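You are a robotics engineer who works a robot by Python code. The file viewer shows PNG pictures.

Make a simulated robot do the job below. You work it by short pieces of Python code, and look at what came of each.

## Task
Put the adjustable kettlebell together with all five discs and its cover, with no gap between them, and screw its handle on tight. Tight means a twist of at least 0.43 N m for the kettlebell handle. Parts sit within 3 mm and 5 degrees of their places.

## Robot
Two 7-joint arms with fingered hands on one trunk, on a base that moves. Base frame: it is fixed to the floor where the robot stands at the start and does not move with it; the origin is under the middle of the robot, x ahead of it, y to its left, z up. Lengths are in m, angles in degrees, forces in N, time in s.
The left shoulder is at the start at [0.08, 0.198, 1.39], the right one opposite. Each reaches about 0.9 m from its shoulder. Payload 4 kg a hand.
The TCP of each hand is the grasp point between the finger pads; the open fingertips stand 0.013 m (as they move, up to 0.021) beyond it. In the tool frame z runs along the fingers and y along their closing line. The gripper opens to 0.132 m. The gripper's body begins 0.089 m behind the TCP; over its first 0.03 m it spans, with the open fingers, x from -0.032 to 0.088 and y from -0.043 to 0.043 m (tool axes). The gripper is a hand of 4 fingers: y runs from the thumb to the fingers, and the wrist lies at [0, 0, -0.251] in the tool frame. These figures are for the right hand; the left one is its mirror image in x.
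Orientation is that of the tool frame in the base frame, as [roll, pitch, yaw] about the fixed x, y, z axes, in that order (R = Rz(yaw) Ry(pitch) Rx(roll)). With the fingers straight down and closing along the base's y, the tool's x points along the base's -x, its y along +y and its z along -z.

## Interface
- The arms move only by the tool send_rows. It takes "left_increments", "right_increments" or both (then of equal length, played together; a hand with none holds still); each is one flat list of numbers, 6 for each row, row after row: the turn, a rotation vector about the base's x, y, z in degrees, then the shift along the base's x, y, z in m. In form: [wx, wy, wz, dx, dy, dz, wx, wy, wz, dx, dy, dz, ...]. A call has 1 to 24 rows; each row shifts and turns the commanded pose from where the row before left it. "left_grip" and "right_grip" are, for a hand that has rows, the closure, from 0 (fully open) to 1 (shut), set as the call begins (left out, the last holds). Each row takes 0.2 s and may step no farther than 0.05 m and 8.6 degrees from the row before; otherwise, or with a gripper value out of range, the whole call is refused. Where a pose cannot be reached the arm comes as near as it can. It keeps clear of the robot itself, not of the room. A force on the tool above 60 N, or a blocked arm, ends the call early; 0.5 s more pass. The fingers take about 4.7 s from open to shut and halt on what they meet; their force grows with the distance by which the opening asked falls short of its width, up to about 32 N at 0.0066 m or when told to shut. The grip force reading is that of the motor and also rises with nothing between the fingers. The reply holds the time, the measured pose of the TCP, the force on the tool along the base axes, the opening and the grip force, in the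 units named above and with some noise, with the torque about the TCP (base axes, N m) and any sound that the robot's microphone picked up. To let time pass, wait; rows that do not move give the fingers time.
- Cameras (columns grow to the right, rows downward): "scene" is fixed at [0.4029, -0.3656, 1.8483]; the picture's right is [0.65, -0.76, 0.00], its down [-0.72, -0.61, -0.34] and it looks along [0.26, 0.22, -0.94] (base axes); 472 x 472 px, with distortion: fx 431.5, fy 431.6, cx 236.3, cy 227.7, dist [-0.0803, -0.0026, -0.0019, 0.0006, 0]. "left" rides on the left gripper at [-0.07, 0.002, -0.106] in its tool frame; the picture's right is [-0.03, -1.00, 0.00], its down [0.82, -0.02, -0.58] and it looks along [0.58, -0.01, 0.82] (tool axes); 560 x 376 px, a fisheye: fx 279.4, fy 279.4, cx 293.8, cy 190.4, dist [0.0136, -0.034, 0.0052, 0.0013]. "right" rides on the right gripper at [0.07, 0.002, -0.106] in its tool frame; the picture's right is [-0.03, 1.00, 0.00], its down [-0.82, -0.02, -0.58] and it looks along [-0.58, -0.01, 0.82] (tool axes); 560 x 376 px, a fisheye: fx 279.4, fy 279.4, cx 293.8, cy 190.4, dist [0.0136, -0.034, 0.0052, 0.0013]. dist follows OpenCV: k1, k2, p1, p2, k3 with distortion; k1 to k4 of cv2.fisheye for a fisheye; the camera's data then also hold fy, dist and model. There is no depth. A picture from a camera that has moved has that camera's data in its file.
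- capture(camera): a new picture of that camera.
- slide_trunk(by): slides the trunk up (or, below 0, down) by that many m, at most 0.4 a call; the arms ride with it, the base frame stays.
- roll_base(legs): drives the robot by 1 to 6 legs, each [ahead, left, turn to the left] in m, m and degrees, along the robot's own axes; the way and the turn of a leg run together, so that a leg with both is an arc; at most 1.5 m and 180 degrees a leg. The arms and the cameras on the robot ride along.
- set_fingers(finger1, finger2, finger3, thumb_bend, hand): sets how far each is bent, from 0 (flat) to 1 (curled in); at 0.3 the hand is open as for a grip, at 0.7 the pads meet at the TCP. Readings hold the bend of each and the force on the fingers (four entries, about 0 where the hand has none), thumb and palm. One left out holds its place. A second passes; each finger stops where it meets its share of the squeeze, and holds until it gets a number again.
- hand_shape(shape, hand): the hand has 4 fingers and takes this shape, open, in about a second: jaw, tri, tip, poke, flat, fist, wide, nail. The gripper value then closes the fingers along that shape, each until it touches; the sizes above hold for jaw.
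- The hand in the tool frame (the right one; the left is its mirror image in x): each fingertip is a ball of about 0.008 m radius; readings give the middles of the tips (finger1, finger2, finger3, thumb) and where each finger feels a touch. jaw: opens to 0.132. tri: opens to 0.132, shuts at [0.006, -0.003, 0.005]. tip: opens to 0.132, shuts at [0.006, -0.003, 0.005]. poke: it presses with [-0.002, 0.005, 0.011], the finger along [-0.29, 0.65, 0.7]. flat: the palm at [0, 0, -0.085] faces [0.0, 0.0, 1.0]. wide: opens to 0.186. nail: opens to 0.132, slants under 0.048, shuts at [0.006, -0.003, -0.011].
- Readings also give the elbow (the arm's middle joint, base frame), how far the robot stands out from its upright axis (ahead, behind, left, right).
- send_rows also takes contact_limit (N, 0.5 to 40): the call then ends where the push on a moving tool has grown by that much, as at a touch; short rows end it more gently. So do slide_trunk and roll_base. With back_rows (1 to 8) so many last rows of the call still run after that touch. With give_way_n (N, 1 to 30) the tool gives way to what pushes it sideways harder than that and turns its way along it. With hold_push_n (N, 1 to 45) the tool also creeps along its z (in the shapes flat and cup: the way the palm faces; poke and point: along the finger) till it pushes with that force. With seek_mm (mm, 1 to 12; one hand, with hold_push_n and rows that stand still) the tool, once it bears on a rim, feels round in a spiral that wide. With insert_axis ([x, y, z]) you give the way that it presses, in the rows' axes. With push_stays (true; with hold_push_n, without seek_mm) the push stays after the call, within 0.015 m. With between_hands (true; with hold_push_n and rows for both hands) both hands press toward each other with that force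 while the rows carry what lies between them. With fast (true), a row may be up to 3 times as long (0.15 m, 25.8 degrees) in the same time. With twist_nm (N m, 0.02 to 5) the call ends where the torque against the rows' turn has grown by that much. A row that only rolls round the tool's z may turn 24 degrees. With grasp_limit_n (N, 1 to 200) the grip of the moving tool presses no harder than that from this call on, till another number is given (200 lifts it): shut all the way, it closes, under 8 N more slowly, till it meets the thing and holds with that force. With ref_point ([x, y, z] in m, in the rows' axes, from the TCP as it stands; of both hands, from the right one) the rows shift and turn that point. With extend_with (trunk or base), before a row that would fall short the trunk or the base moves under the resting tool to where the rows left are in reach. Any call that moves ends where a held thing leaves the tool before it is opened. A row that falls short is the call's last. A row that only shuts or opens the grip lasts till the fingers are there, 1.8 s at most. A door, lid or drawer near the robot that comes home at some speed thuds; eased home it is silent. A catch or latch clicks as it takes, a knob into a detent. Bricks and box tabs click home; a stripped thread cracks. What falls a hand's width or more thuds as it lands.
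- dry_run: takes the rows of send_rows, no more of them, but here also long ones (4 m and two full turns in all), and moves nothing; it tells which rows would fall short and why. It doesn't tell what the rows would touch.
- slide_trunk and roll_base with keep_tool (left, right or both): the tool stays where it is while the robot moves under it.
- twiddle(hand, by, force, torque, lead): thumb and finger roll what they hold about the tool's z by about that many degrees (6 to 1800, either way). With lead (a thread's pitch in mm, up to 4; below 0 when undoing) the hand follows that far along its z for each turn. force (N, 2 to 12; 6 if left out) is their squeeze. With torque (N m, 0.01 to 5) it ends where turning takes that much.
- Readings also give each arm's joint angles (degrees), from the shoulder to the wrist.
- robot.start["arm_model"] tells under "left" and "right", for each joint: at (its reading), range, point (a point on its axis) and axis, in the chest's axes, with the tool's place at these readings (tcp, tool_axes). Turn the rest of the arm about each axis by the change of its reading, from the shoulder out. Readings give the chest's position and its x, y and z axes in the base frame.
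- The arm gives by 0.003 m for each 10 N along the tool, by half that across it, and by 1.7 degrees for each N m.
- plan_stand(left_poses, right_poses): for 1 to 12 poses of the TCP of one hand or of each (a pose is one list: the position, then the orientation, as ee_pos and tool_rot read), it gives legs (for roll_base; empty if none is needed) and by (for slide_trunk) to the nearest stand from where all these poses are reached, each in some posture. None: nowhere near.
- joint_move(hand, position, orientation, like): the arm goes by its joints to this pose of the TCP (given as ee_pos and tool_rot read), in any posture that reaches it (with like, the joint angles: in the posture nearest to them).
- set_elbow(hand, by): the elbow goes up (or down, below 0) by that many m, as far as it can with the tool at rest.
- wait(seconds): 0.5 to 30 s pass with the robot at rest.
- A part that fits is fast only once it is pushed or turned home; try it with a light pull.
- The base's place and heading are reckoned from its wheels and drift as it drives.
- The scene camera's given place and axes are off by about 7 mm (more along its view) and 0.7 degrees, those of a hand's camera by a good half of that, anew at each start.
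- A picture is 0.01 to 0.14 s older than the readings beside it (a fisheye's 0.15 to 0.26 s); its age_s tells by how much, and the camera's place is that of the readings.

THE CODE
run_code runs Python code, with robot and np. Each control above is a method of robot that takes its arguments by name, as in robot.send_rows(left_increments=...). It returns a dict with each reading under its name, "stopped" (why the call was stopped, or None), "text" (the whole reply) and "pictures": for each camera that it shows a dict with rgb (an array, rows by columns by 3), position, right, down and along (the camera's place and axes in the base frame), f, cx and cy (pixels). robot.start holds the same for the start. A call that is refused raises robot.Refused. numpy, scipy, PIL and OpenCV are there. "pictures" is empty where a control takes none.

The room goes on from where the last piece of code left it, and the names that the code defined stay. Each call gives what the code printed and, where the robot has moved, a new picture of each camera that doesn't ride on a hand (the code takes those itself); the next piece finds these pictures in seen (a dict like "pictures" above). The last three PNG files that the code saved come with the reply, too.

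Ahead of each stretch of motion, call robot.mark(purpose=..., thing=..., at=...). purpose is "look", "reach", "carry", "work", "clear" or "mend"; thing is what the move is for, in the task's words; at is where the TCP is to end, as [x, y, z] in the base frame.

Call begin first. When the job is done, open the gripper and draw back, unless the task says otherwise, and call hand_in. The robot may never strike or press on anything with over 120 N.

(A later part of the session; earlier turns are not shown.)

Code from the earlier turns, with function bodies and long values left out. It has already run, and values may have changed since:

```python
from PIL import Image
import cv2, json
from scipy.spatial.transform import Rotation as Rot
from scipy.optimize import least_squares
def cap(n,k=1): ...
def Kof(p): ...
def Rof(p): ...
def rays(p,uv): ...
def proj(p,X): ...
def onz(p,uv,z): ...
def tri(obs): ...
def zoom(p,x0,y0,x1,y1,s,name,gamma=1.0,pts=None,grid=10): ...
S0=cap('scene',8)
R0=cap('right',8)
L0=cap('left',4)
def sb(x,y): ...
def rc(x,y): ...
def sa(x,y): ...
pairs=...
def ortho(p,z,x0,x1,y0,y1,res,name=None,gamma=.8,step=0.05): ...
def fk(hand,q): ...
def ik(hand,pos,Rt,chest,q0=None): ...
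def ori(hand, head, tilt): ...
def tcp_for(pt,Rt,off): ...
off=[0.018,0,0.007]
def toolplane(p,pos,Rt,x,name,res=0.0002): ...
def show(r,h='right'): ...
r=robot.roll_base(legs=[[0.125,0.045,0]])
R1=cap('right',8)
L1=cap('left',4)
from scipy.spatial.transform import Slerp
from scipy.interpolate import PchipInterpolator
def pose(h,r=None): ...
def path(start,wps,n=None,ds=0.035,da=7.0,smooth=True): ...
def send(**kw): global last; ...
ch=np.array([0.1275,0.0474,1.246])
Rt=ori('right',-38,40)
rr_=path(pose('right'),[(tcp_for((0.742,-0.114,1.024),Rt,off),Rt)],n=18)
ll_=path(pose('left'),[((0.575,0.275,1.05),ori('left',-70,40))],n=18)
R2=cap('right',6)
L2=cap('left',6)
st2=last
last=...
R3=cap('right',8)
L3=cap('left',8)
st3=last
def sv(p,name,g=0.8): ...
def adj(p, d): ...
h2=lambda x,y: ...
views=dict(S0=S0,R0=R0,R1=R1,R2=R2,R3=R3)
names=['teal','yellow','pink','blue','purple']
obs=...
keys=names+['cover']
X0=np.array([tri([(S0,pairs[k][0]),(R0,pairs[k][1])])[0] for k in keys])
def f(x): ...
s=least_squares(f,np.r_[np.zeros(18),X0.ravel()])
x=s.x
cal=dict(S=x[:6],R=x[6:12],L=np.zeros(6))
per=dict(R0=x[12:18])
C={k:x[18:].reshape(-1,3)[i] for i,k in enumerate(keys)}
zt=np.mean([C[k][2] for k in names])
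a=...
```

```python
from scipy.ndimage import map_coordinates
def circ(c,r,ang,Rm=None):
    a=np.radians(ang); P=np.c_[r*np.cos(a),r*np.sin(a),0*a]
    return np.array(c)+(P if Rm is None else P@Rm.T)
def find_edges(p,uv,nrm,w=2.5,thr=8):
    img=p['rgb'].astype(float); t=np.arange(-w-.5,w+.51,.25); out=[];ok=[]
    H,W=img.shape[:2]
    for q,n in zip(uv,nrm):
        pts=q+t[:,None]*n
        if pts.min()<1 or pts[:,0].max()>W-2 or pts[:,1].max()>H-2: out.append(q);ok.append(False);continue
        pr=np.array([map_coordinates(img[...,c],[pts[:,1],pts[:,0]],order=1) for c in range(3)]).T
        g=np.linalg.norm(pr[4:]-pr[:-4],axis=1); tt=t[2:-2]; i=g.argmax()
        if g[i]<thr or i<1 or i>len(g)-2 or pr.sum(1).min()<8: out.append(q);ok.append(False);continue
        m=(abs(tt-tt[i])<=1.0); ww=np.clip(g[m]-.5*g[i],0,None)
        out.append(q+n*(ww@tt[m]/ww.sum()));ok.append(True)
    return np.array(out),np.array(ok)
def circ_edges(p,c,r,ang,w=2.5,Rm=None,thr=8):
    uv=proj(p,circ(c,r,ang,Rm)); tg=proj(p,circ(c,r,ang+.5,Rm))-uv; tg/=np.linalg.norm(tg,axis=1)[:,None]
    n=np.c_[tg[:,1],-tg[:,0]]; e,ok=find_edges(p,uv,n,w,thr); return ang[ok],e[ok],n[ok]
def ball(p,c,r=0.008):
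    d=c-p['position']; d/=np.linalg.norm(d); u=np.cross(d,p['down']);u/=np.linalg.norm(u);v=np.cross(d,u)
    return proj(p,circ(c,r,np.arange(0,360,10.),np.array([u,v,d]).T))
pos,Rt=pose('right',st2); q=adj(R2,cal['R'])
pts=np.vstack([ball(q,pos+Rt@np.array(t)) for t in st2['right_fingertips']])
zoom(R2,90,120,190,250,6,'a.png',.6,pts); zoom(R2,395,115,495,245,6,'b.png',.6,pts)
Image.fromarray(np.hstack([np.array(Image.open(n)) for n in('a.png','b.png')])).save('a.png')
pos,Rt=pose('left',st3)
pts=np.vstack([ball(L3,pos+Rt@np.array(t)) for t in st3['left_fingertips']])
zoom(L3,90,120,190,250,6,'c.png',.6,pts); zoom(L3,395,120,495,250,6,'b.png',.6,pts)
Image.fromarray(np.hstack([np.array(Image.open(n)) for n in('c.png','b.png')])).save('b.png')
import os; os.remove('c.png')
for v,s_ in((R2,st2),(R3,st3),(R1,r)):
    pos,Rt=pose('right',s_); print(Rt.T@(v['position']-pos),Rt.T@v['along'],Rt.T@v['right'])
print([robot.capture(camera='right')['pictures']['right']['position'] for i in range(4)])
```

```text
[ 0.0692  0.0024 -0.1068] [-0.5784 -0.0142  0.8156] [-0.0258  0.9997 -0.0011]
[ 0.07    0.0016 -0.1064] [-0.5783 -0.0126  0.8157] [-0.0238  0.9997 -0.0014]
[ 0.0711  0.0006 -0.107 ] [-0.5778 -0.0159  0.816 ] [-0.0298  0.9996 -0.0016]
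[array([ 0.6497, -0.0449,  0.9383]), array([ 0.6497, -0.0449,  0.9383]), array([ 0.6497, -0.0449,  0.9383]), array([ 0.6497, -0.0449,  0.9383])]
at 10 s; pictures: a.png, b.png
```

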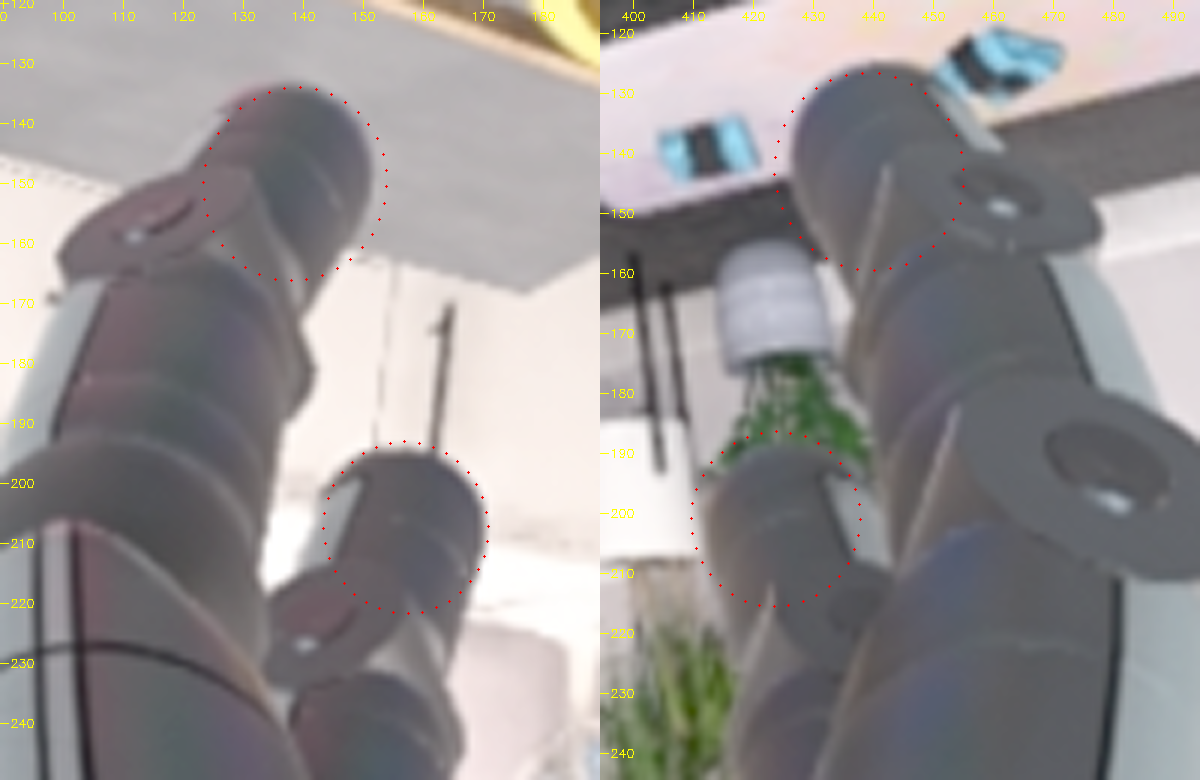

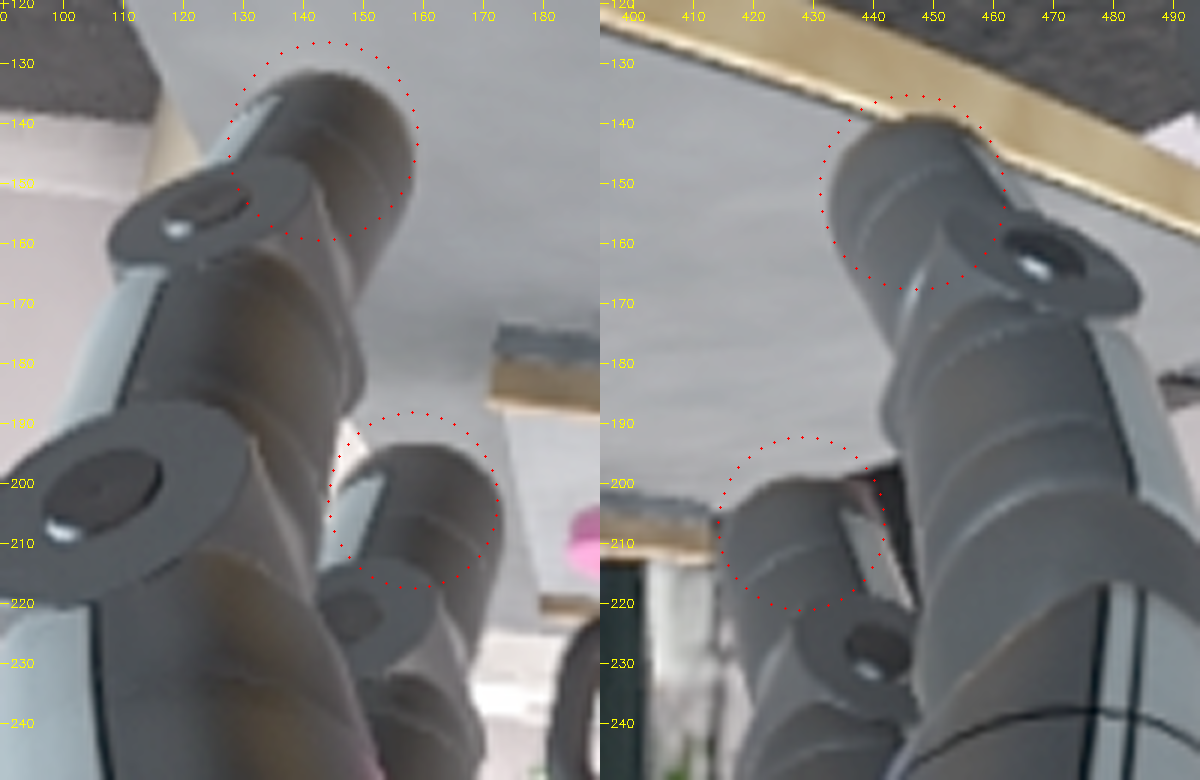

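```python
views=dict(S0=S0,R0=R0,R1=R1,R2=R2,R3=R3,L1=L1,L2=L2,L3=L3)
spoke=dict(teal=-24,yellow=4,pink=29,blue=55,purple=80)
rb=dict(teal=.0205,yellow=.0173,pink=.0142,blue=.011,purple=.008); ri=dict(teal=.046,yellow=.054,pink=.057,blue=.054,purple=.046); rh=.027
vis=dict(S0=names,R0=['pink','purple','yellow'],R1=['pink','teal','purple','blue'],R2=['blue','purple','yellow'],R3=['teal','blue','purple'],L2=['pink','teal','blue'],L1=[],L3=[])
# fingertip centres in pixels (finger1, finger2, finger3, thumb)
tipR=[(441.5,141.5),(425.5,202.5),(157,208.5),(136.5,149)]
tipL=[(143.5,147.5),(159.5,207.5),(428.5,213),(447.5,154.5)]
mount={}
for h,vs in (('right',((R0,robot.start),(R1,r),(R2,st2),(R3,st3))),('left',((L0,robot.start),(L1,r),(L2,st2),(L3,st3)))):
    mount[h]=(np.mean([pose(h,s_)[1].T@(v['position']-pose(h,s_)[0]) for v,s_ in vs],0),Rot.from_matrix([pose(h,s_)[1].T@Rof(v) for v,s_ in vs]).mean().as_matrix())
print(mount['right'][0],mount['left'][0])
def toolpose(h,p):
    Rt=Rot.from_matrix(Rof(p)@mount[h][1].T).as_matrix(); return p['position']-Rt@mount[h][0],Rt
B0=tri([(L2,h2(534,151)),(L3,h2(520,338)),(adj(R1,cal['R']),h2(1025,365))]); print(B0)
topobs=[('L3',(254.5,275.5)),('L2',h2(521,314)),('S0',sa(360,235)),('R0',(534,301))]
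vk=list(views)
def unpack(x):
    return dict(S=x[:6],R=x[6:12],L=x[12:18]),{k:x[18+6*i:24+6*i] for i,k in enumerate(vk)},x[66:]
x=np.r_[cal['S'],cal['R'],[0.008,0,0,0,-0.0005,0],np.zeros(48),np.concatenate([C[k][:2] for k in names]),zt,[rb[k] for k in names],[ri[k] for k in names],rh,B0[0],.055,.965]
x[24:30]=per['R0']
def geom(g,k,w):
    if k=='base': return g[22:25],g[25]
    i=names.index(k); return np.r_[g[2*i:2*i+2],g[10]],(g[11+i],g[21],g[16+i])[w]
ptobs=[('L2','pink',h2(440,317)),('L2','teal',h2(603,296)),('L2','blue',h2(717,320)),('L2','purple',h2(624,344)),('L3','pink',(213.5,216)),('L3','teal',(301.5,212.5)),('L2','base',h2(534,155)),('L3','base',(259.5,171))]
for it,w in enumerate((0,3,2.5,2,1.5)):
    cal,per,g=unpack(x); V={k:adj(v,cal[k[0]]+per[k]) for k,v in views.items()}; E=[]
    for v in vk:
        if it==0 and v[0]=='L': continue
        for k in vis[v]:
            for wi in range(3):
                ang=np.arange(0,360,12.)
                if wi: ang=ang[abs(np.sin(np.radians(ang-spoke[k])))>(.5 if wi==1 else .3)]
                a_,e,n=circ_edges(V[v],*geom(g,k,wi),ang,w or 2)
                if len(a_): E.append((v,k,wi,a_,e,n))
        if v in('S0','R1','L1','L2','L3') and it:
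            a_,e,n=circ_edges(V[v],*geom(g,'base',0),np.arange(0,360,6.),w*1.5,thr=12)
            if len(a_):E.append((v,'base',0,a_,e,n))
    def f(x,rep=False):
        cal,per,g=unpack(x); V={k:adj(v,cal[k[0]]+per[k]) for k,v in views.items()}; res=[]
        for v,k,wi,a_,e,n in E:
            d=((proj(V[v],circ(*geom(g,k,wi),a_))-e)*n).sum(1)
            if rep and wi==0: print(v,k,len(d),np.median(abs(d)).round(2),end='; ')
            res.append(np.sign(d)*np.sqrt(np.log1p((d/.5)**2))*.6)
        for h,v,tp in(('right','R3',tipR),('left','L3',tipL)):
            pos,Rt=toolpose(h,views[v]); res.append((proj(adj(views[v],cal[v[0]]),pos+np.array(st3[h+'_fingertips'])@Rt.T)-tp).ravel()/1.2)
        for v,uv in topobs: res.append((proj(V[v],np.r_[g[22:24],g[26]])[0]-uv)/.8)
        for v,k,uv in ptobs: res.append((proj(V[v],geom(g,k,0)[0])[0]-uv)/(1 if k!='base' or it==0 else 5))
        sg=np.array([.004]*3+[.003]*3)
        res+=[cal['S']/sg/3,cal['R']/sg,cal['L']/sg]+[per[k]/(sg*2 if k=='R0' else np.array([.0015]*3+[.0005]*3)) for k in vk]+[[(g[25]-.055)/.01]]
        return np.concatenate(res)
    s=least_squares(f,x,x_scale=0.001,max_nfev=15); x=s.x
f(x,True);cal,per,g=unpack(x); print(); print(cal,per); print(g[:10].reshape(5,2),g[10:])
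V={k:adj(v,cal[k[0]]+per[k]) for k,v in views.items()}
```

```text
[ 0.07    0.0012 -0.107 ] [-0.0695  0.0023 -0.1063]
(array([0.6003, 0.0819, 0.838 ]), [0.001, 0.001, 0.0019])
S0 teal 29 0.09; S0 yellow 30 0.18; S0 pink 30 0.07; S0 blue 30 0.04; S0 purple 30 0.09; S0 base 53 0.13; R0 pink 30 0.09; R0 purple 30 0.17; R0 yellow 30 0.25; R1 pink 30 0.09; R1 teal 30 0.18; R1 purple 30 0.09; R1 blue 30 0.16; R1 base 41 0.16; R2 blue 30 0.11; R2 purple 30 0.11; R2 yellow 30 0.14; R3 teal 30 0.13; R3 blue 30 0.18; R3 purple 30 0.2; L1 base 27 0.49; L2 pink 30 0.23; L2 teal 24 0.39; L2 blue 30 0.11; L2 base 58 0.26; L3 base 53 0.24; 
{'S': array([-0.0022,  0.0006, -0.0075, -0.0021,  0.0053,  0.0061]), 'R': array([ 0.0014, -0.0004, -0.0002,  0.0032, -0.001 ,  0.0013]), 'L': array([-0.0022, -0.0008,  0.001 ,  0.0002, -0.0034,  0.0001])} {'S0': array([-0.    ,  0.    , -0.0001, -0.    ,  0.    ,  0.    ]), 'R0': array([ 0.001 , -0.0006, -0.0031,  0.0038,  0.0025,  0.0016]), 'R1': array([-0.0009,  0.0003, -0.0011,  0.    , -0.0002, -0.0005]), 'R2': array([ 0.0012,  0.0008,  0.0009,  0.0004, -0.0003,  0.    ]), 'R3': array([ 0.0006, -0.0004,  0.0002,  0.0001, -0.0002,  0.0004]), 'L1': array([-0.0014,  0.0004,  0.0009,  0.0002,  0.0007,  0.0002]), 'L2': array([ 0.0003, -0.0002, -0.0002,  0.0002, -0.0001, -0.    ]), 'L3': array([-0.0004,  0.0008, -0.0003,  0.0003,  0.0003,  0.0002])}
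[[ 0.7386 -0.1191]
 [ 0.8873 -0.3962]
 [ 0.5786 -0.2579]
 [ 0.8883 -0.1227]
 [ 0.828  -0.2592]] [0.8444 0.0204 0.0168 0.0142 0.0111 0.008  0.0457 0.0533 0.0566 0.0536 0.0455 0.0269 0.602  0.0802 0.8385 0.0559 0.9606]
at 10 s; pictures: none, as the robot has not moved
```

```python
C={k:np.r_[g[2*i:2*i+2],g[10]] for i,k in enumerate(names)}; rb=dict(zip(names,g[11:16])); ri=dict(zip(names,g[16:21])); rh=g[21]; POST=g[22:24].copy(); zB=g[24]; zP=g[26]; zt=g[10]
def side(p,c,hw,z0,z1,res,name,gamma=.7,normal=None,step=.01):
    d=(np.r_[c[:2],0]-np.r_[p['position'][:2],0]) if normal is None else np.array(normal,float); d/=np.linalg.norm(d); u=np.array([d[1],-d[0],0])
    us=np.arange(-hw,hw,res); zs=np.arange(z1,z0,-res); U,Z=np.meshgrid(us,zs)
    P=np.r_[c[:2],0]+U.reshape(-1,1)*u+Z.reshape(-1,1)*np.array([0,0,1.])
    uv=proj(p,P).reshape(*U.shape,2).astype(np.float32)
    a=cv2.remap(p['rgb'],uv[...,0],uv[...,1],cv2.INTER_CUBIC); a=((a/255.)**gamma*255).astype(np.uint8)
    for z in np.arange(np.ceil(z0/step)*step,z1,step):
        r_=int(round((z1-z)/res)); cv2.line(a,(0,r_),(12,r_),(255,0,0),1); cv2.putText(a,'%.2f'%z,(14,r_+4),0,.4,(255,0,0),1); cv2.circle(a,(int(hw/res),r_),1,(255,0,0),-1)
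    for s_ in np.arange(-np.floor(hw/step)*step,hw,step):
        c_=int(round((s_+hw)/res)); cv2.line(a,(c_,0),(c_,10),(255,0,0),1); cv2.putText(a,'%d'%round(s_*1000),(c_-8,22),0,.35,(255,0,0),1)
    if name: Image.fromarray(a).save(name)
    return a
side(V['L3'],POST,.07,.80,.98,.0002,'a.png')
ang=np.arange(0,360,3.)
pts=np.vstack([proj(V['R3'],circ(C[k]-[0,0,dz],r_,ang)) for k,dz,r_ in [('teal',.016,ri['teal']),('teal',.016,rb['teal']),('teal',.002,.06),('blue',.015,.068),('blue',.002,.068),('purple',.015,.06)]])
zoom(V['R3'],160,0,480,200,4,'b.png',.8,pts,20)
Image.fromarray(np.hstack([ortho(V[v],0.838,0.48,0.98,-0.08,0.0,0.0005,'c.png',step=.02)*0+np.array(Image.open('c.png')) for v in('R1','R2','R3','S0','L2','L1')])).save('c.png')
```

```text
at 10 s; pictures: a.png, b.png, c.png
```

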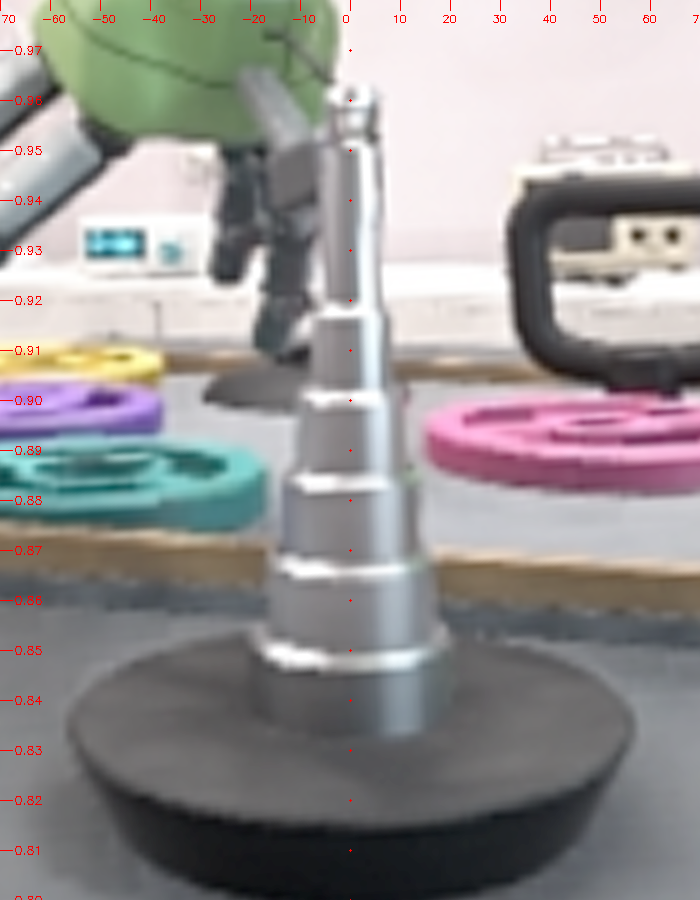

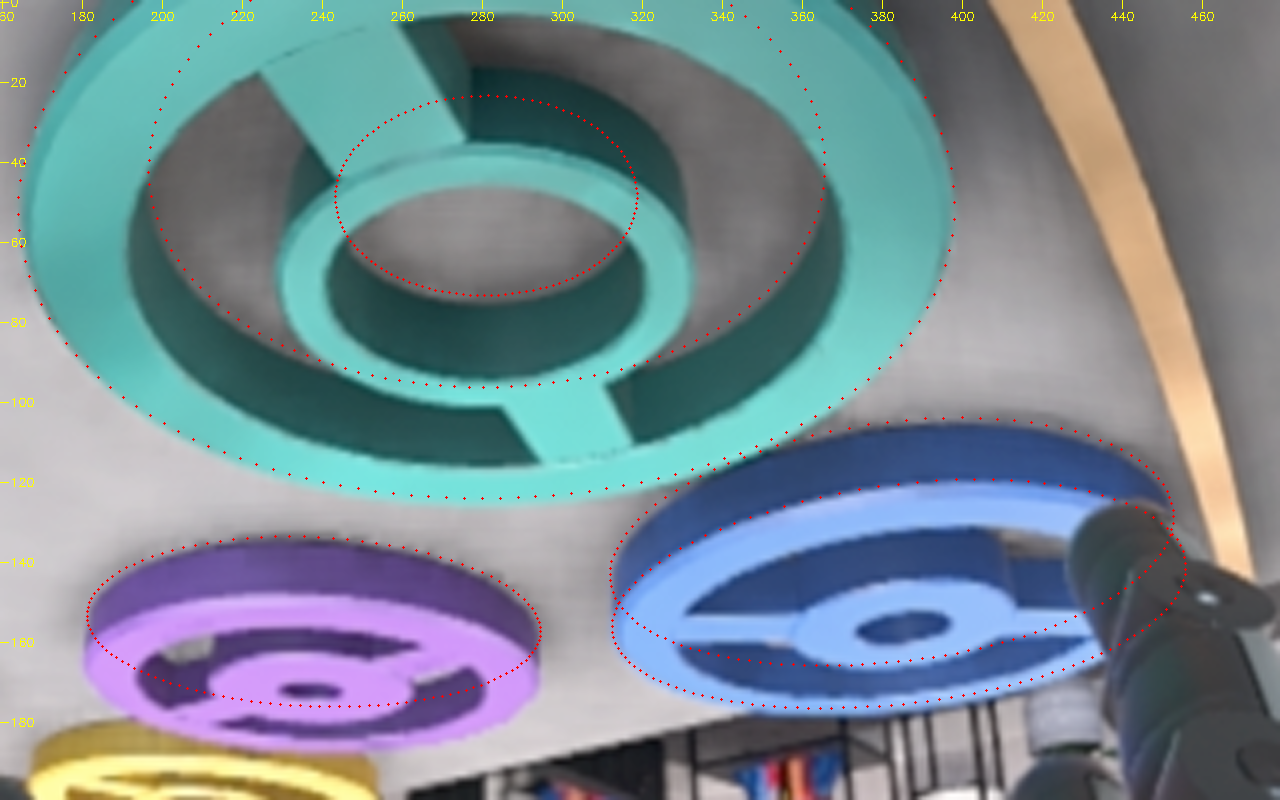

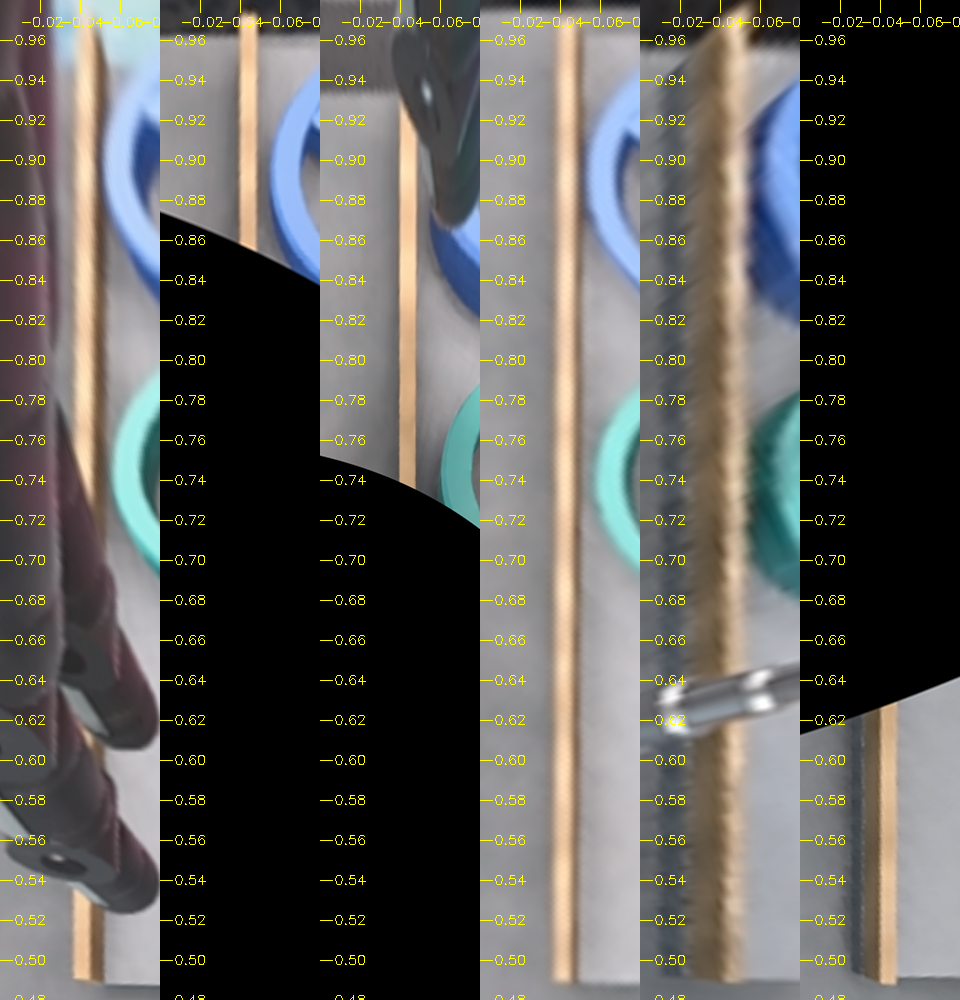

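```python
def cur(h):
    return toolpose(h,robot.capture(camera=h)['pictures'][h])
def cam(h,k=4): return adj(cap(h,k),cal[h[0].upper()])
Rt=ori('right',-42,40); tgt=tcp_for(np.r_[C['teal'][:2],0.8387],Rt,off)
p0=cur('right'); print(p0[0],tgt)
robot.mark(purpose='reach',thing='teal disc',at=tgt.tolist())
send(right_increments=path(p0,[(tgt+[0,0,0.022],Rt),(tgt,Rt)],ds=0.01),contact_limit=6)
print(cur('right')[0]-tgt)
Ra=cam('right'); sv(Ra,'a.png')
```

```text
[ 0.7456 -0.1211  0.9014] [ 0.7455 -0.1253  0.8556]
right stop: None | pos [0.7443, -0.1261, 0.8543] rot [-179.8, 40.1, 138.0] F [0.0, -0.6, 0.3] T [0.02, 0.01, -0.01] gap 0.1321 grip 0.1 ff [0.0, 0.1, 0.0, 0.0, 0.0, 0.0] q [-17.6, 6.7, 28.2, 78.1, 110.8, 109.5, 107.6]
   ['time: 11.7', "right joints allow a turn about the tool's z of: [60.0, -300.0]"]
[-0.0017  0.0001 -0.0001]
at 12 s; pictures: scene, a.png
```

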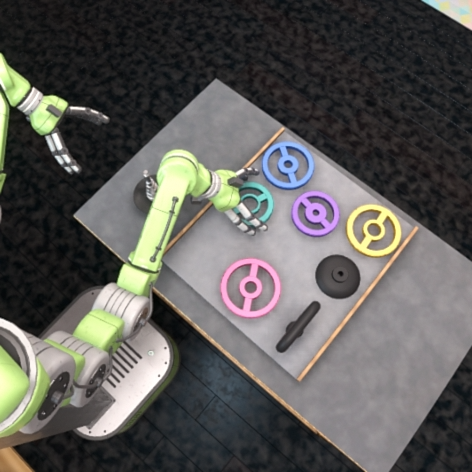

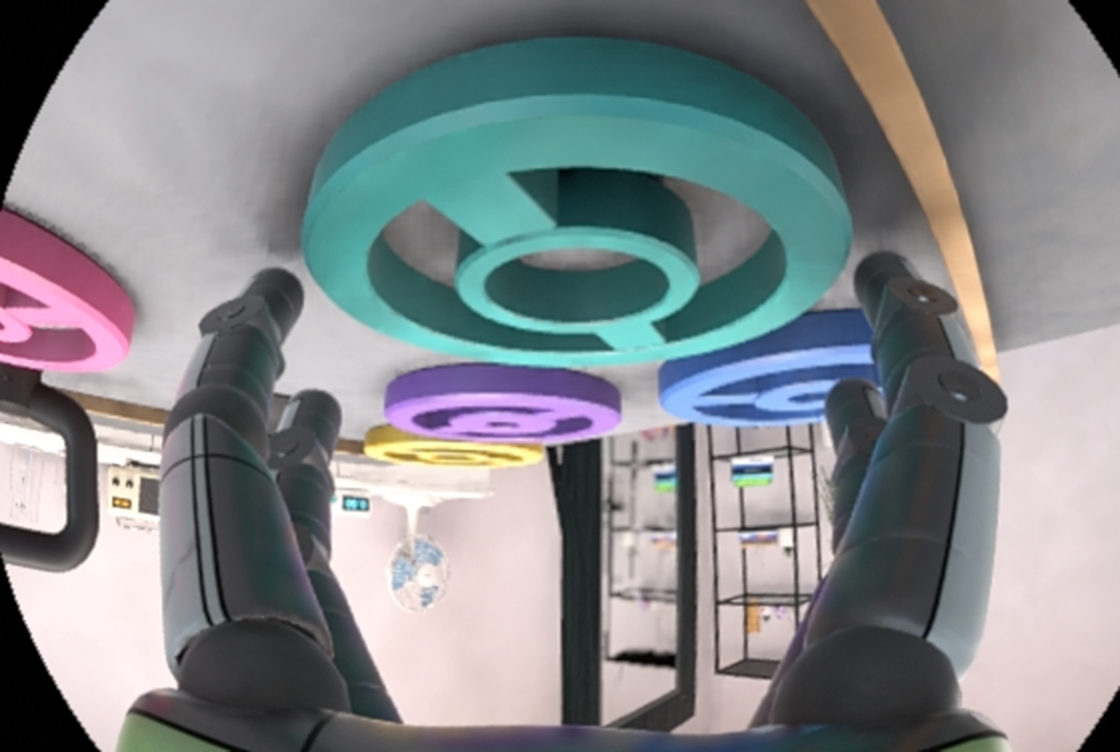

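```python
ro=dict(teal=.06,yellow=.0675,pink=.0705,blue=.0675,purple=.06)
def fitdisc(p,k,c0,sp,R0_=np.eye(3),free_tilt=True,ws=(8,5,3,2,2),name=None):
    x=np.r_[c0,0,0.]
    Rm=lambda x:Rot.from_rotvec([x[3],x[4],0]).as_matrix()@R0_
    for w in ws:
        E=[]
        for wi,r_ in enumerate((rb[k],ri[k])):
            ang=np.arange(0,360,4.)
            if wi: ang=ang[abs(np.sin(np.radians(ang-sp)))>.35]
            E.append((r_,)+circ_edges(p,x[:3],r_,ang,w,Rm(x)))
        def f(x):
            d=np.concatenate([((proj(p,circ(x[:3],r_,a_,Rm(x)))-e)*n).sum(1) for r_,a_,e,n in E if len(a_)])
            return np.r_[np.sign(d)*np.sqrt(np.log1p((d/(w/4))**2)),x[3:]*(1 if free_tilt else 1e4)]
        s=least_squares(f,x,x_scale=[.001]*3+[.02]*2); x=s.x
    d=np.concatenate([((proj(p,circ(x[:3],r_,a_,Rm(x)))-e)*n).sum(1) for r_,a_,e,n in E if len(a_)])
    print(k,'top centre',x[:3],'tilt',np.degrees(x[3:]).round(2),'n',len(d),'med',np.median(abs(d)).round(2))
    if name: zoom(p,0,0,560,376,2,name,.8,np.vstack([proj(p,circ(x[:3],r_,np.arange(0,360,8.),Rm(x))) for r_ in(rb[k],ri[k])]),0)
    return x[:3],Rm(x)
c,Rd=fitdisc(Ra,'teal',C['teal'],spoke['teal'])
c,Rd=fitdisc(Ra,'teal',C['teal'],spoke['teal'],free_tilt=False)
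pos,Rt_=cur('right'); T=pos+np.array(last['right_fingertips'])@Rt_.T; print(T,(T[0]+T[3])/2-c, pos+Rt_@off-c)
```

```text
teal top centre [ 0.7374 -0.1184  0.8427] tilt [-0.92 -4.44] n 103 med 0.55
teal top centre [ 0.7401 -0.118   0.8435] tilt [0. 0.] n 52 med 0.7
[[ 0.7851 -0.0641  0.8401]
 [ 0.8054 -0.0823  0.8627]
 [ 0.7063 -0.1916  0.8635]
 [ 0.6864 -0.173   0.8402]] [-0.0044 -0.0005 -0.0034] [-0.0032 -0.0011 -0.0049]
at 12 s; pictures: none, as the robot has not moved
```

```python
c,Rd=fitdisc(Ra,'teal',C['teal'],spoke['teal'],ws=(3,2,2,1.5),name='a.png')
c,Rd=fitdisc(Ra,'teal',C['teal'],spoke['teal'],ws=(3,2,2,1.5),free_tilt=False)
ang=np.arange(0,360,3.)
pts=np.vstack([proj(Ra,circ(C['teal']-[0,0,dz],r_,ang)) for dz,r_ in [(0,ri['teal']),(0,rb['teal']),(0,.058),(.002,.06),(.014,.06)]])
zoom(Ra,130,0,450,200,4,'b.png',.8,pts,20)
```

```text
teal top centre [ 0.7393 -0.1202  0.8437] tilt [ 0.24 -2.58] n 47 med 0.42
teal top centre [ 0.7377 -0.1184  0.8456] tilt [ 0. -0.] n 45 med 0.42
at 12 s; pictures: a.png, b.png
```

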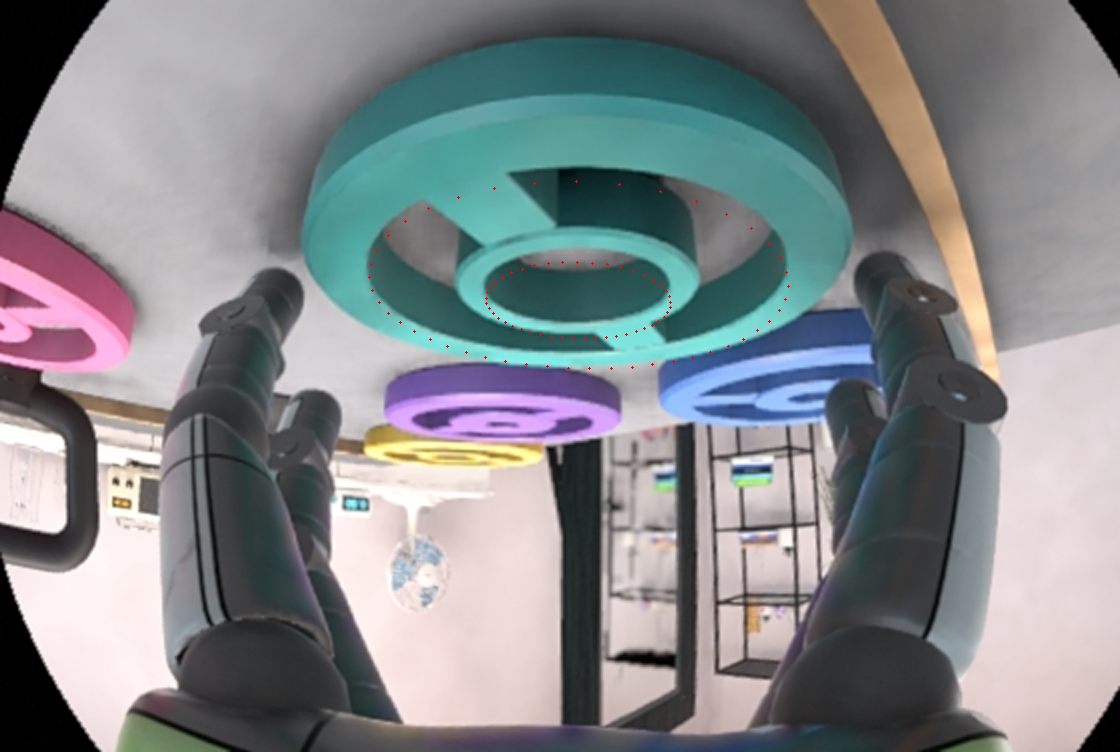

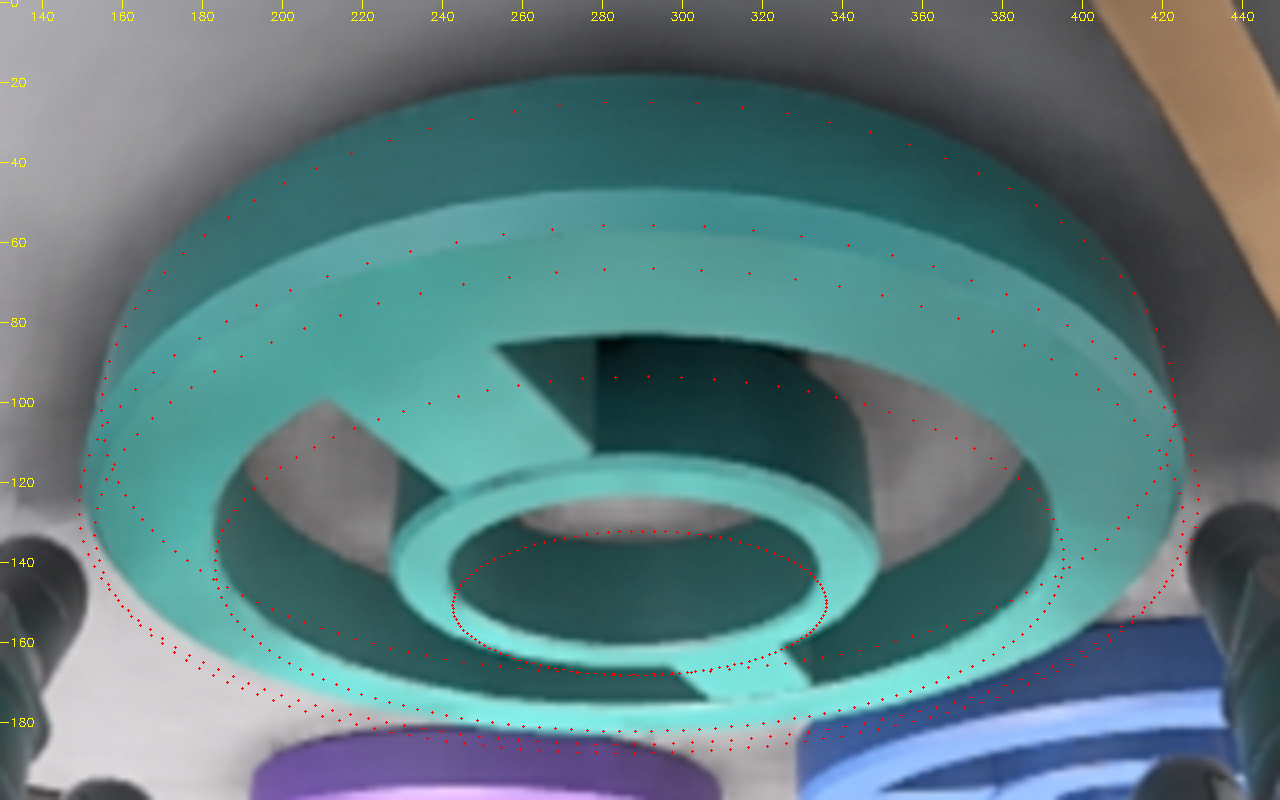

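```python
Rb=cam('right'); print(Rb['position'],Ra['position'],np.abs(Rb['rgb'].astype(int)-Ra['rgb']).mean(), robot.capture(camera='right')['taken'])
c,Rd=fitdisc(Rb,'teal',C['teal']-[0,0,.0037],spoke['teal'],ws=(3,2,2,1.5))
c,Rd=fitdisc(Rb,'teal',C['teal']-[0,0,.0037],spoke['teal'],ws=(3,2,2,1.5),free_tilt=False)
pts=np.vstack([proj(Rb,circ(C[k],r_,ang)) for k in names for r_ in(ri[k],rb[k])])
zoom(Rb,0,0,500,260,3,'b.png',.8,pts,20)
La=cam('left'); pos,Rt_=cur('right')
zoom(La,200,180,400,300,6,'a.png',.8,np.vstack([ball(La,t) for t in T]))
pos,Rt_=toolpose('right',R3)
zoom(V['L3'],200,180,400,300,6,'c.png',.8,np.vstack([ball(V['L3'],t) for t in pos+np.array(last['right_fingertips'])@Rt_.T]))
```

```text
[ 0.657  -0.0403  0.8909] [ 0.657  -0.0403  0.8909] 4.543854483282675 
teal top centre [ 0.738  -0.1193  0.8406] tilt [0.05 0.28] n 158 med 0.14
teal top centre [ 0.738  -0.1194  0.8405] tilt [0. 0.] n 158 med 0.17
at 12 s; pictures: b.png, a.png, c.png
```

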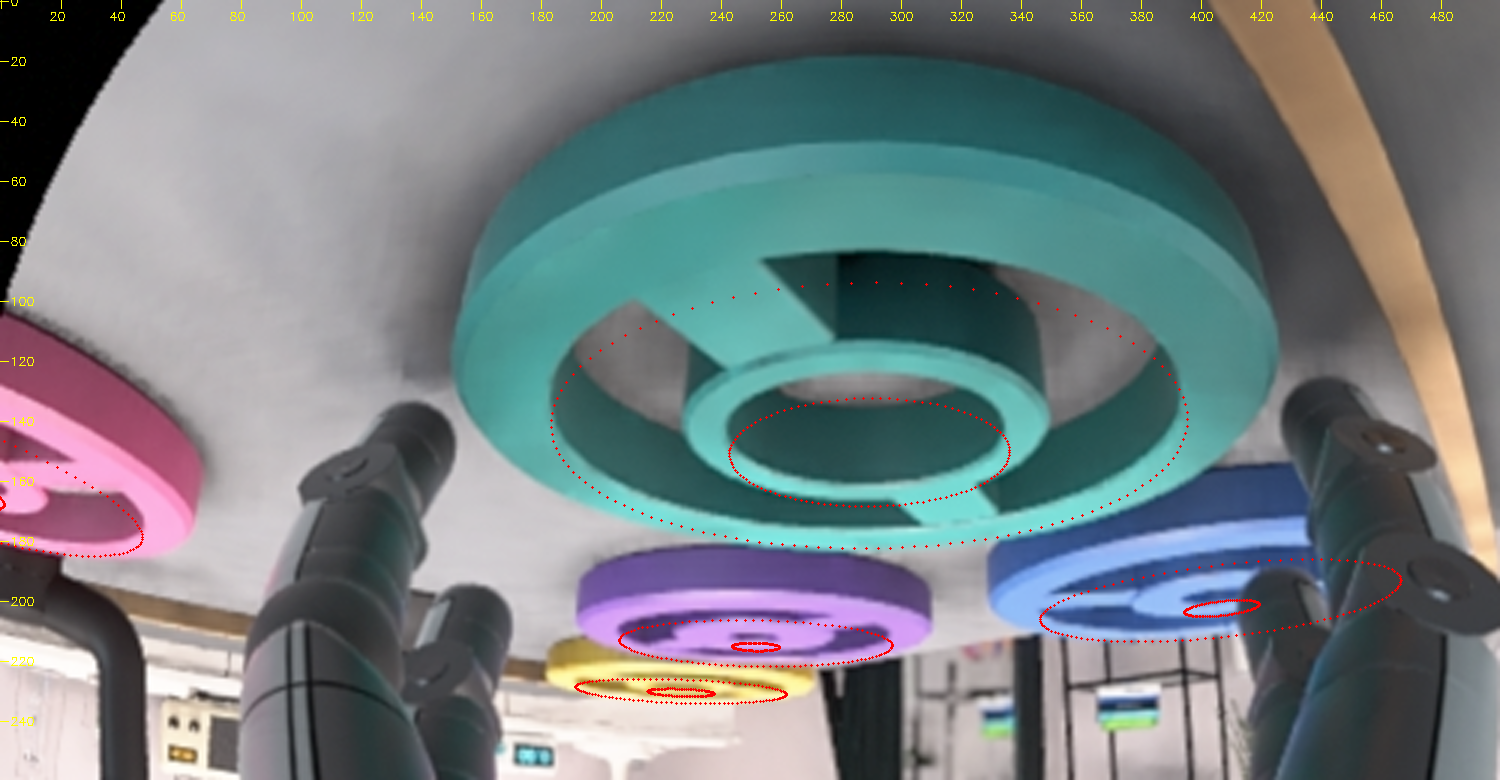

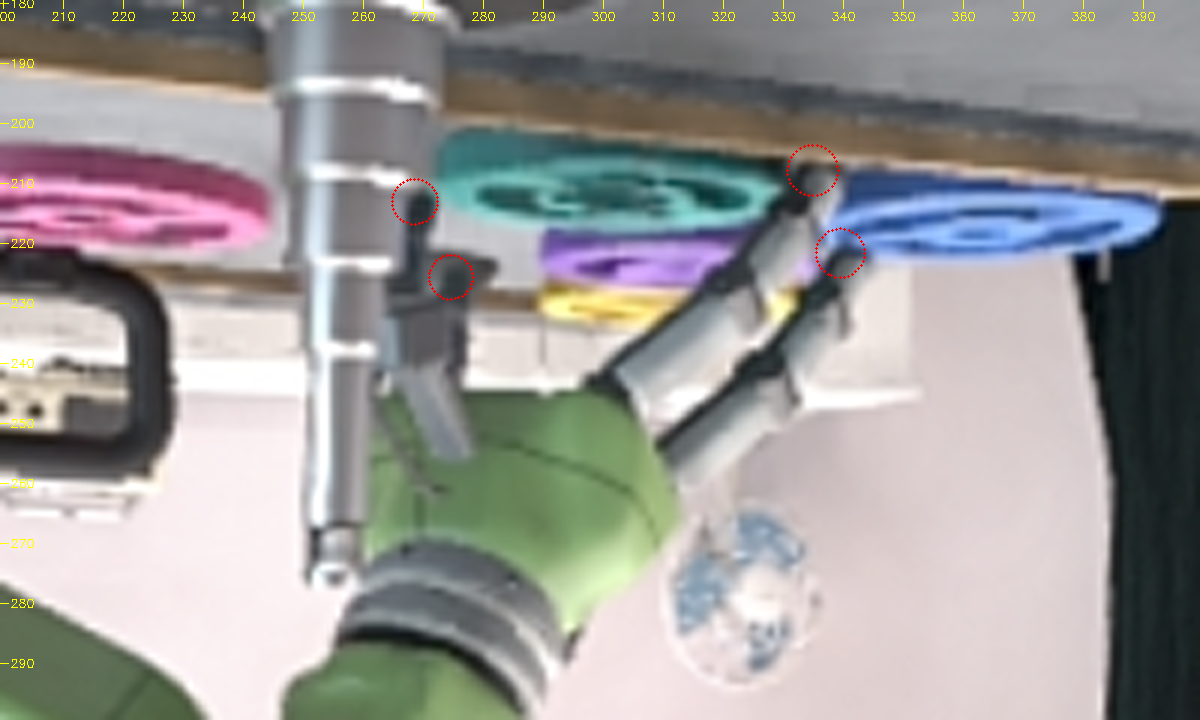

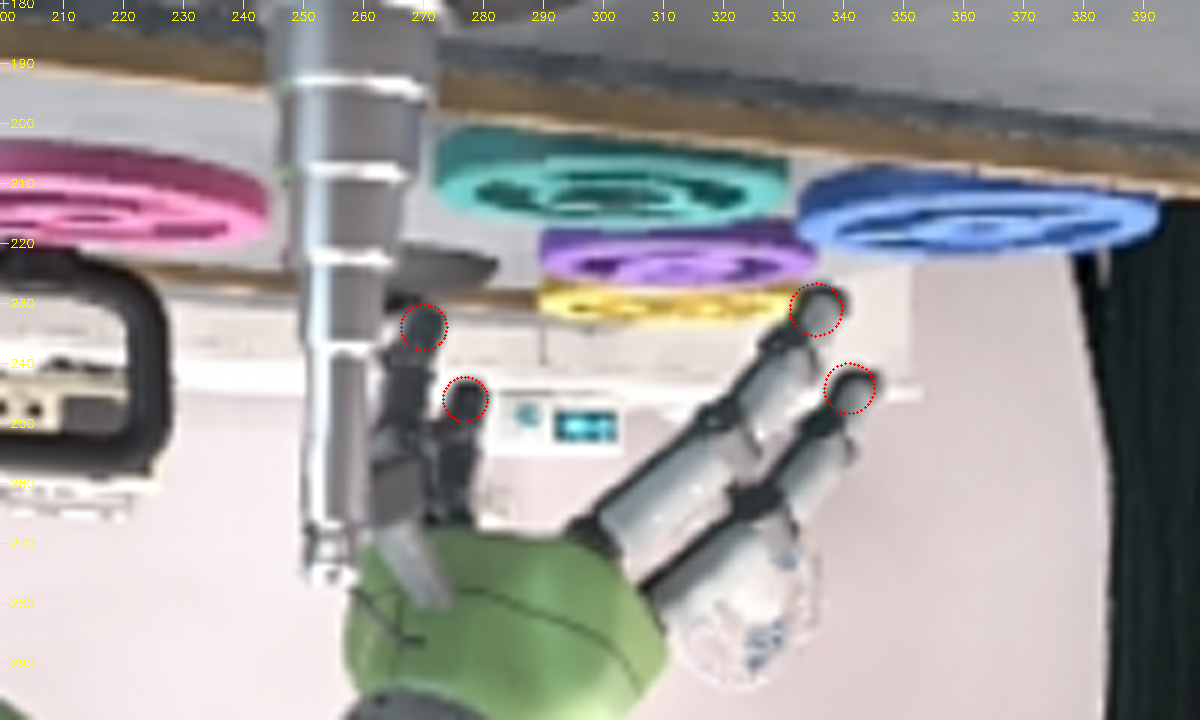

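```python
def rest(s=0.5):
    global last
    last=robot.wait(seconds=s); return last
rest(); print(last['text'])
Rb=cam('right')
for dz in (0,.0037): c,Rd=fitdisc(Rb,'teal',C['teal']-[0,0,dz],spoke['teal'],ws=(3,2,2,1.5))
pos,Rt_=cur('right'); print(pos-tgt,pos+Rt_@off)
```

```text
time: 12.2
left_ee_pos: [0.5726, 0.275, 0.9122]
left_tool_rot: [179.8, -39.5, -69.8]
left_ft_force: [-0.3, 0.3, -1.1]
left_mean force: [0.08, -0.14, -0.13]
left_ft_torque: [0.01, -0.01, -0.01]
left_finger_gap: 0.1319
left_grip_force: 0.1
left_shape: jaw
left_bend: [0.3, 0.3, 0.3, 0.3]
left_finger forces: [0.1, 0.0, 0.0, 0.0, 0.0, 0.0]
left_fingertips: [[-0.0181, 0.0735, 0.005], [0.0179, 0.074, 0.0045], [0.0172, -0.0744, 0.0053], [-0.0175, -0.0741, 0.005]]
left_joint angles: [29.5, -23.6, 67.7, 73.5, 154.5, 159.5, -58.5]
left_elbow: [0.2674, 0.2818, 0.9975]
right_ee_pos: [0.7442, -0.1261, 0.8547]
right_tool_rot: [-179.8, 40.2, 137.8]
right_ft_force: [1.0, 0.7, 0.0]
right_mean force: [0.29, 0.01, 0.07]
right_ft_torque: [0.05, 0.02, 0.01]
right_finger_gap: 0.1321
right_grip_force: 0.1
right_shape: jaw
right_bend: [0.3, 0.3, 0.3, 0.3]
right_finger forces: [0.0, 0.0, 0.1, 0.0, 0.0, 0.0]
right_fingertips: [[0.0178, 0.0731, 0.0048], [-0.0176, 0.0732, 0.0051], [-0.0178, -0.0744, 0.0049], [0.0181, -0.0739, 0.0052]]
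right_joint angles: [-17.5, 6.6, 28.2, 78.2, 110.8, 109.5, 107.6]
right_elbow: [0.3429, -0.1059, 0.9638]
trunk travel left (down, up): [-0.656, 0.184]
robot x, y, heading: [0.1224, 0.0449, 0.4]
stands out: [0.697, 0.275, 0.439, 0.282]
chest position: [0.125, 0.0473, 1.2475]
chest axes: [[1.0, 0.0025, -0.002], [-0.0025, 1.0, -0.0006], [0.002, 0.0006, 1.0]]
teal top centre [ 0.7378 -0.1191  0.8443] tilt [0.12 0.22] n 158 med 0.16
teal top centre [ 0.7368 -0.1173  0.8422] tilt [-3.68  0.93] n 56 med 0.3
[-0.0017  0.0001  0.0002] [ 0.7369 -0.119   0.8389]
at 12 s; pictures: scene
```

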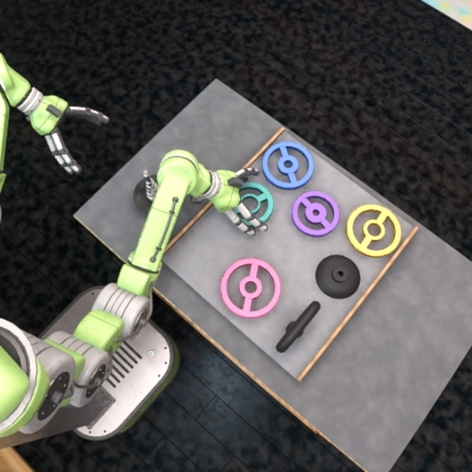

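```python
Z=[0.]*6
send(right_increments=[0,0,0,0.0009,0,-0.0004]+Z*4,right_grip=0.17)
print(last['right_fingertips'],last['right_bend'],last.get('right_mean force'))
print([ (k,v) for k,v in last.items() if 'touch' in k])
Rb=cam('right'); c,Rd=fitdisc(Rb,'teal',C['teal'],spoke['teal'],ws=(3,2,2,1.5),name='a.png')
```

```text
right stop: None | pos [0.7453, -0.1259, 0.8537] rot [-179.8, 40.3, 137.8] F [-0.6, 0.0, -1.6] T [-0.05, -0.05, -0.01] gap 0.0957 grip 0.6 ff [7.7, 0.0, 0.1, 0.0, 7.5, 0.0] q [-17.6, 6.8, 28.0, 78.0, 110.8, 109.2, 107.8]
   ['time: 15.1', "right joints allow a turn about the tool's z of: [60.0, -300.0]"]
[[0.0185, 0.0656, 0.0036], [-0.0182, 0.0499, 0.0066], [-0.018, -0.0503, 0.0063], [0.0189, -0.0642, 0.0043]] [0.35, 0.44, 0.44, 0.39] [-0.03, -0.26, -0.3]
[('right_touch', [[0.0181, 0.0598, 0.0041], None, None, [0.0175, -0.0592, 0.0052]])]
teal top centre [ 0.7385 -0.1181  0.8453] tilt [0.71 0.67] n 158 med 0.15
at 15 s; pictures: scene, a.png
```

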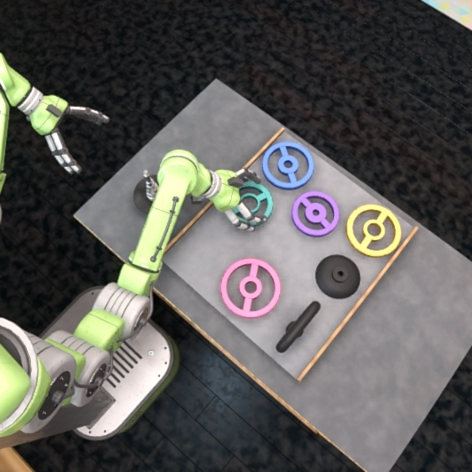

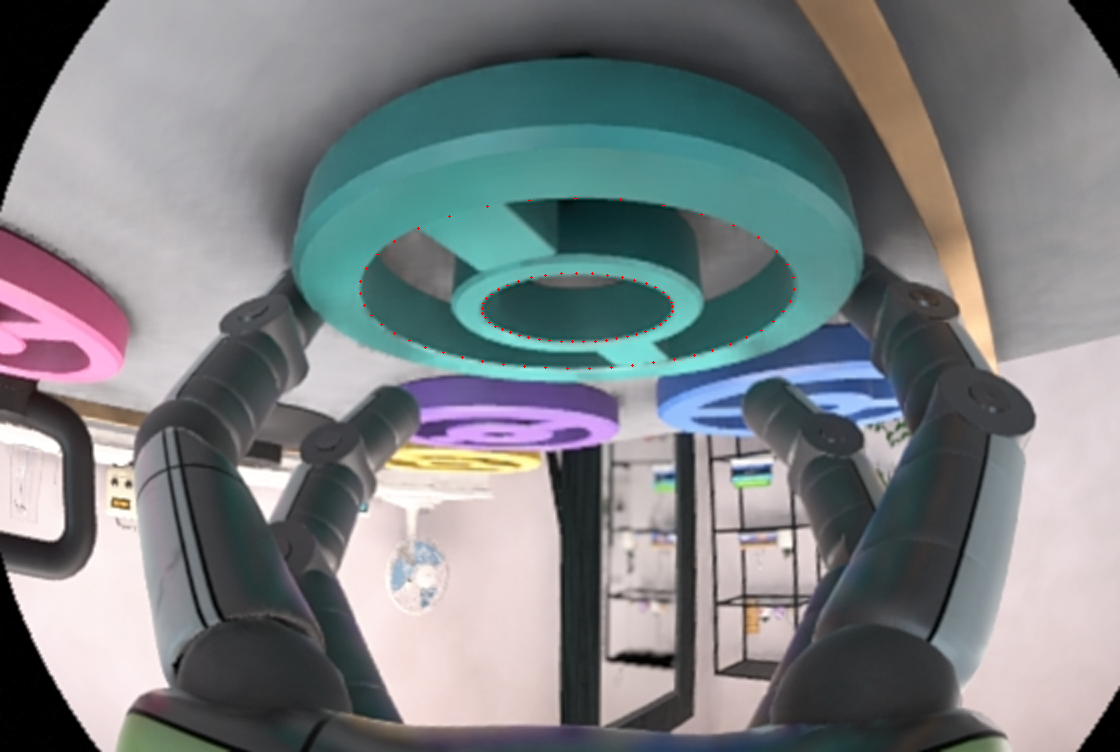

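```python
pos,Rt_=cur('right'); held=(Rt_.T@(c-pos),Rt_.T@Rd)
def measure_held(k,name=None,ws=(3,2,2,1.5),sp=None):
    global held,Rb
    Rb=cam('right'); pos,Rt_=cur('right')
    c,Rd=fitdisc(Rb,k,pos+Rt_@held[0],spoke[k],R0_=Rt_@held[1],ws=ws,name=name)
    new=(Rt_.T@(c-pos),Rt_.T@Rd); print('  in tool',new[0],'moved',new[0]-held[0],'axis',Rd[:,2]); held=new
    return c,Rd
Rp=ori('right',15,40)
robot.mark(purpose='carry',thing='teal disc',at=tcp_for(np.r_[POST,zB+.016],Rp,held[0]).tolist())
send(right_increments=[0,0,0,0,0,.005]+[0,0,0,0,0,.01]*2+[0,0,0,0,0,.005]+Z*3)
print(last.get('right_mean force'),last['right_touch'])
c,Rd=measure_held('teal','a.png')
```

```text
right stop: None | pos [0.7456, -0.1245, 0.885] rot [-180.0, 40.2, 137.8] F [-0.2, -0.5, -6.7] T [-0.03, -0.06, 0.02] gap 0.0956 grip 0.5 ff [7.5, 0.1, 0.0, 0.0, 7.6, 0.0] q [-17.8, 7.0, 31.3, 78.8, 108.0, 114.5, 102.8]
   ['time: 17.1', "right joints allow a turn about the tool's z of: [70.0, -290.0]"]
[-0.16, 0.15, -6.52] [[0.018, 0.0599, 0.004], None, None, [0.0174, -0.0589, 0.0046]]
teal top centre [ 0.7392 -0.1166  0.8754] tilt [1.16 1.22] n 155 med 0.14
  in tool [0.0133 0.0006 0.0006] moved [-0.0001 -0.      0.0002] axis [ 0.0323 -0.034   0.9989]
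at 17 s; pictures: scene, a.png
```

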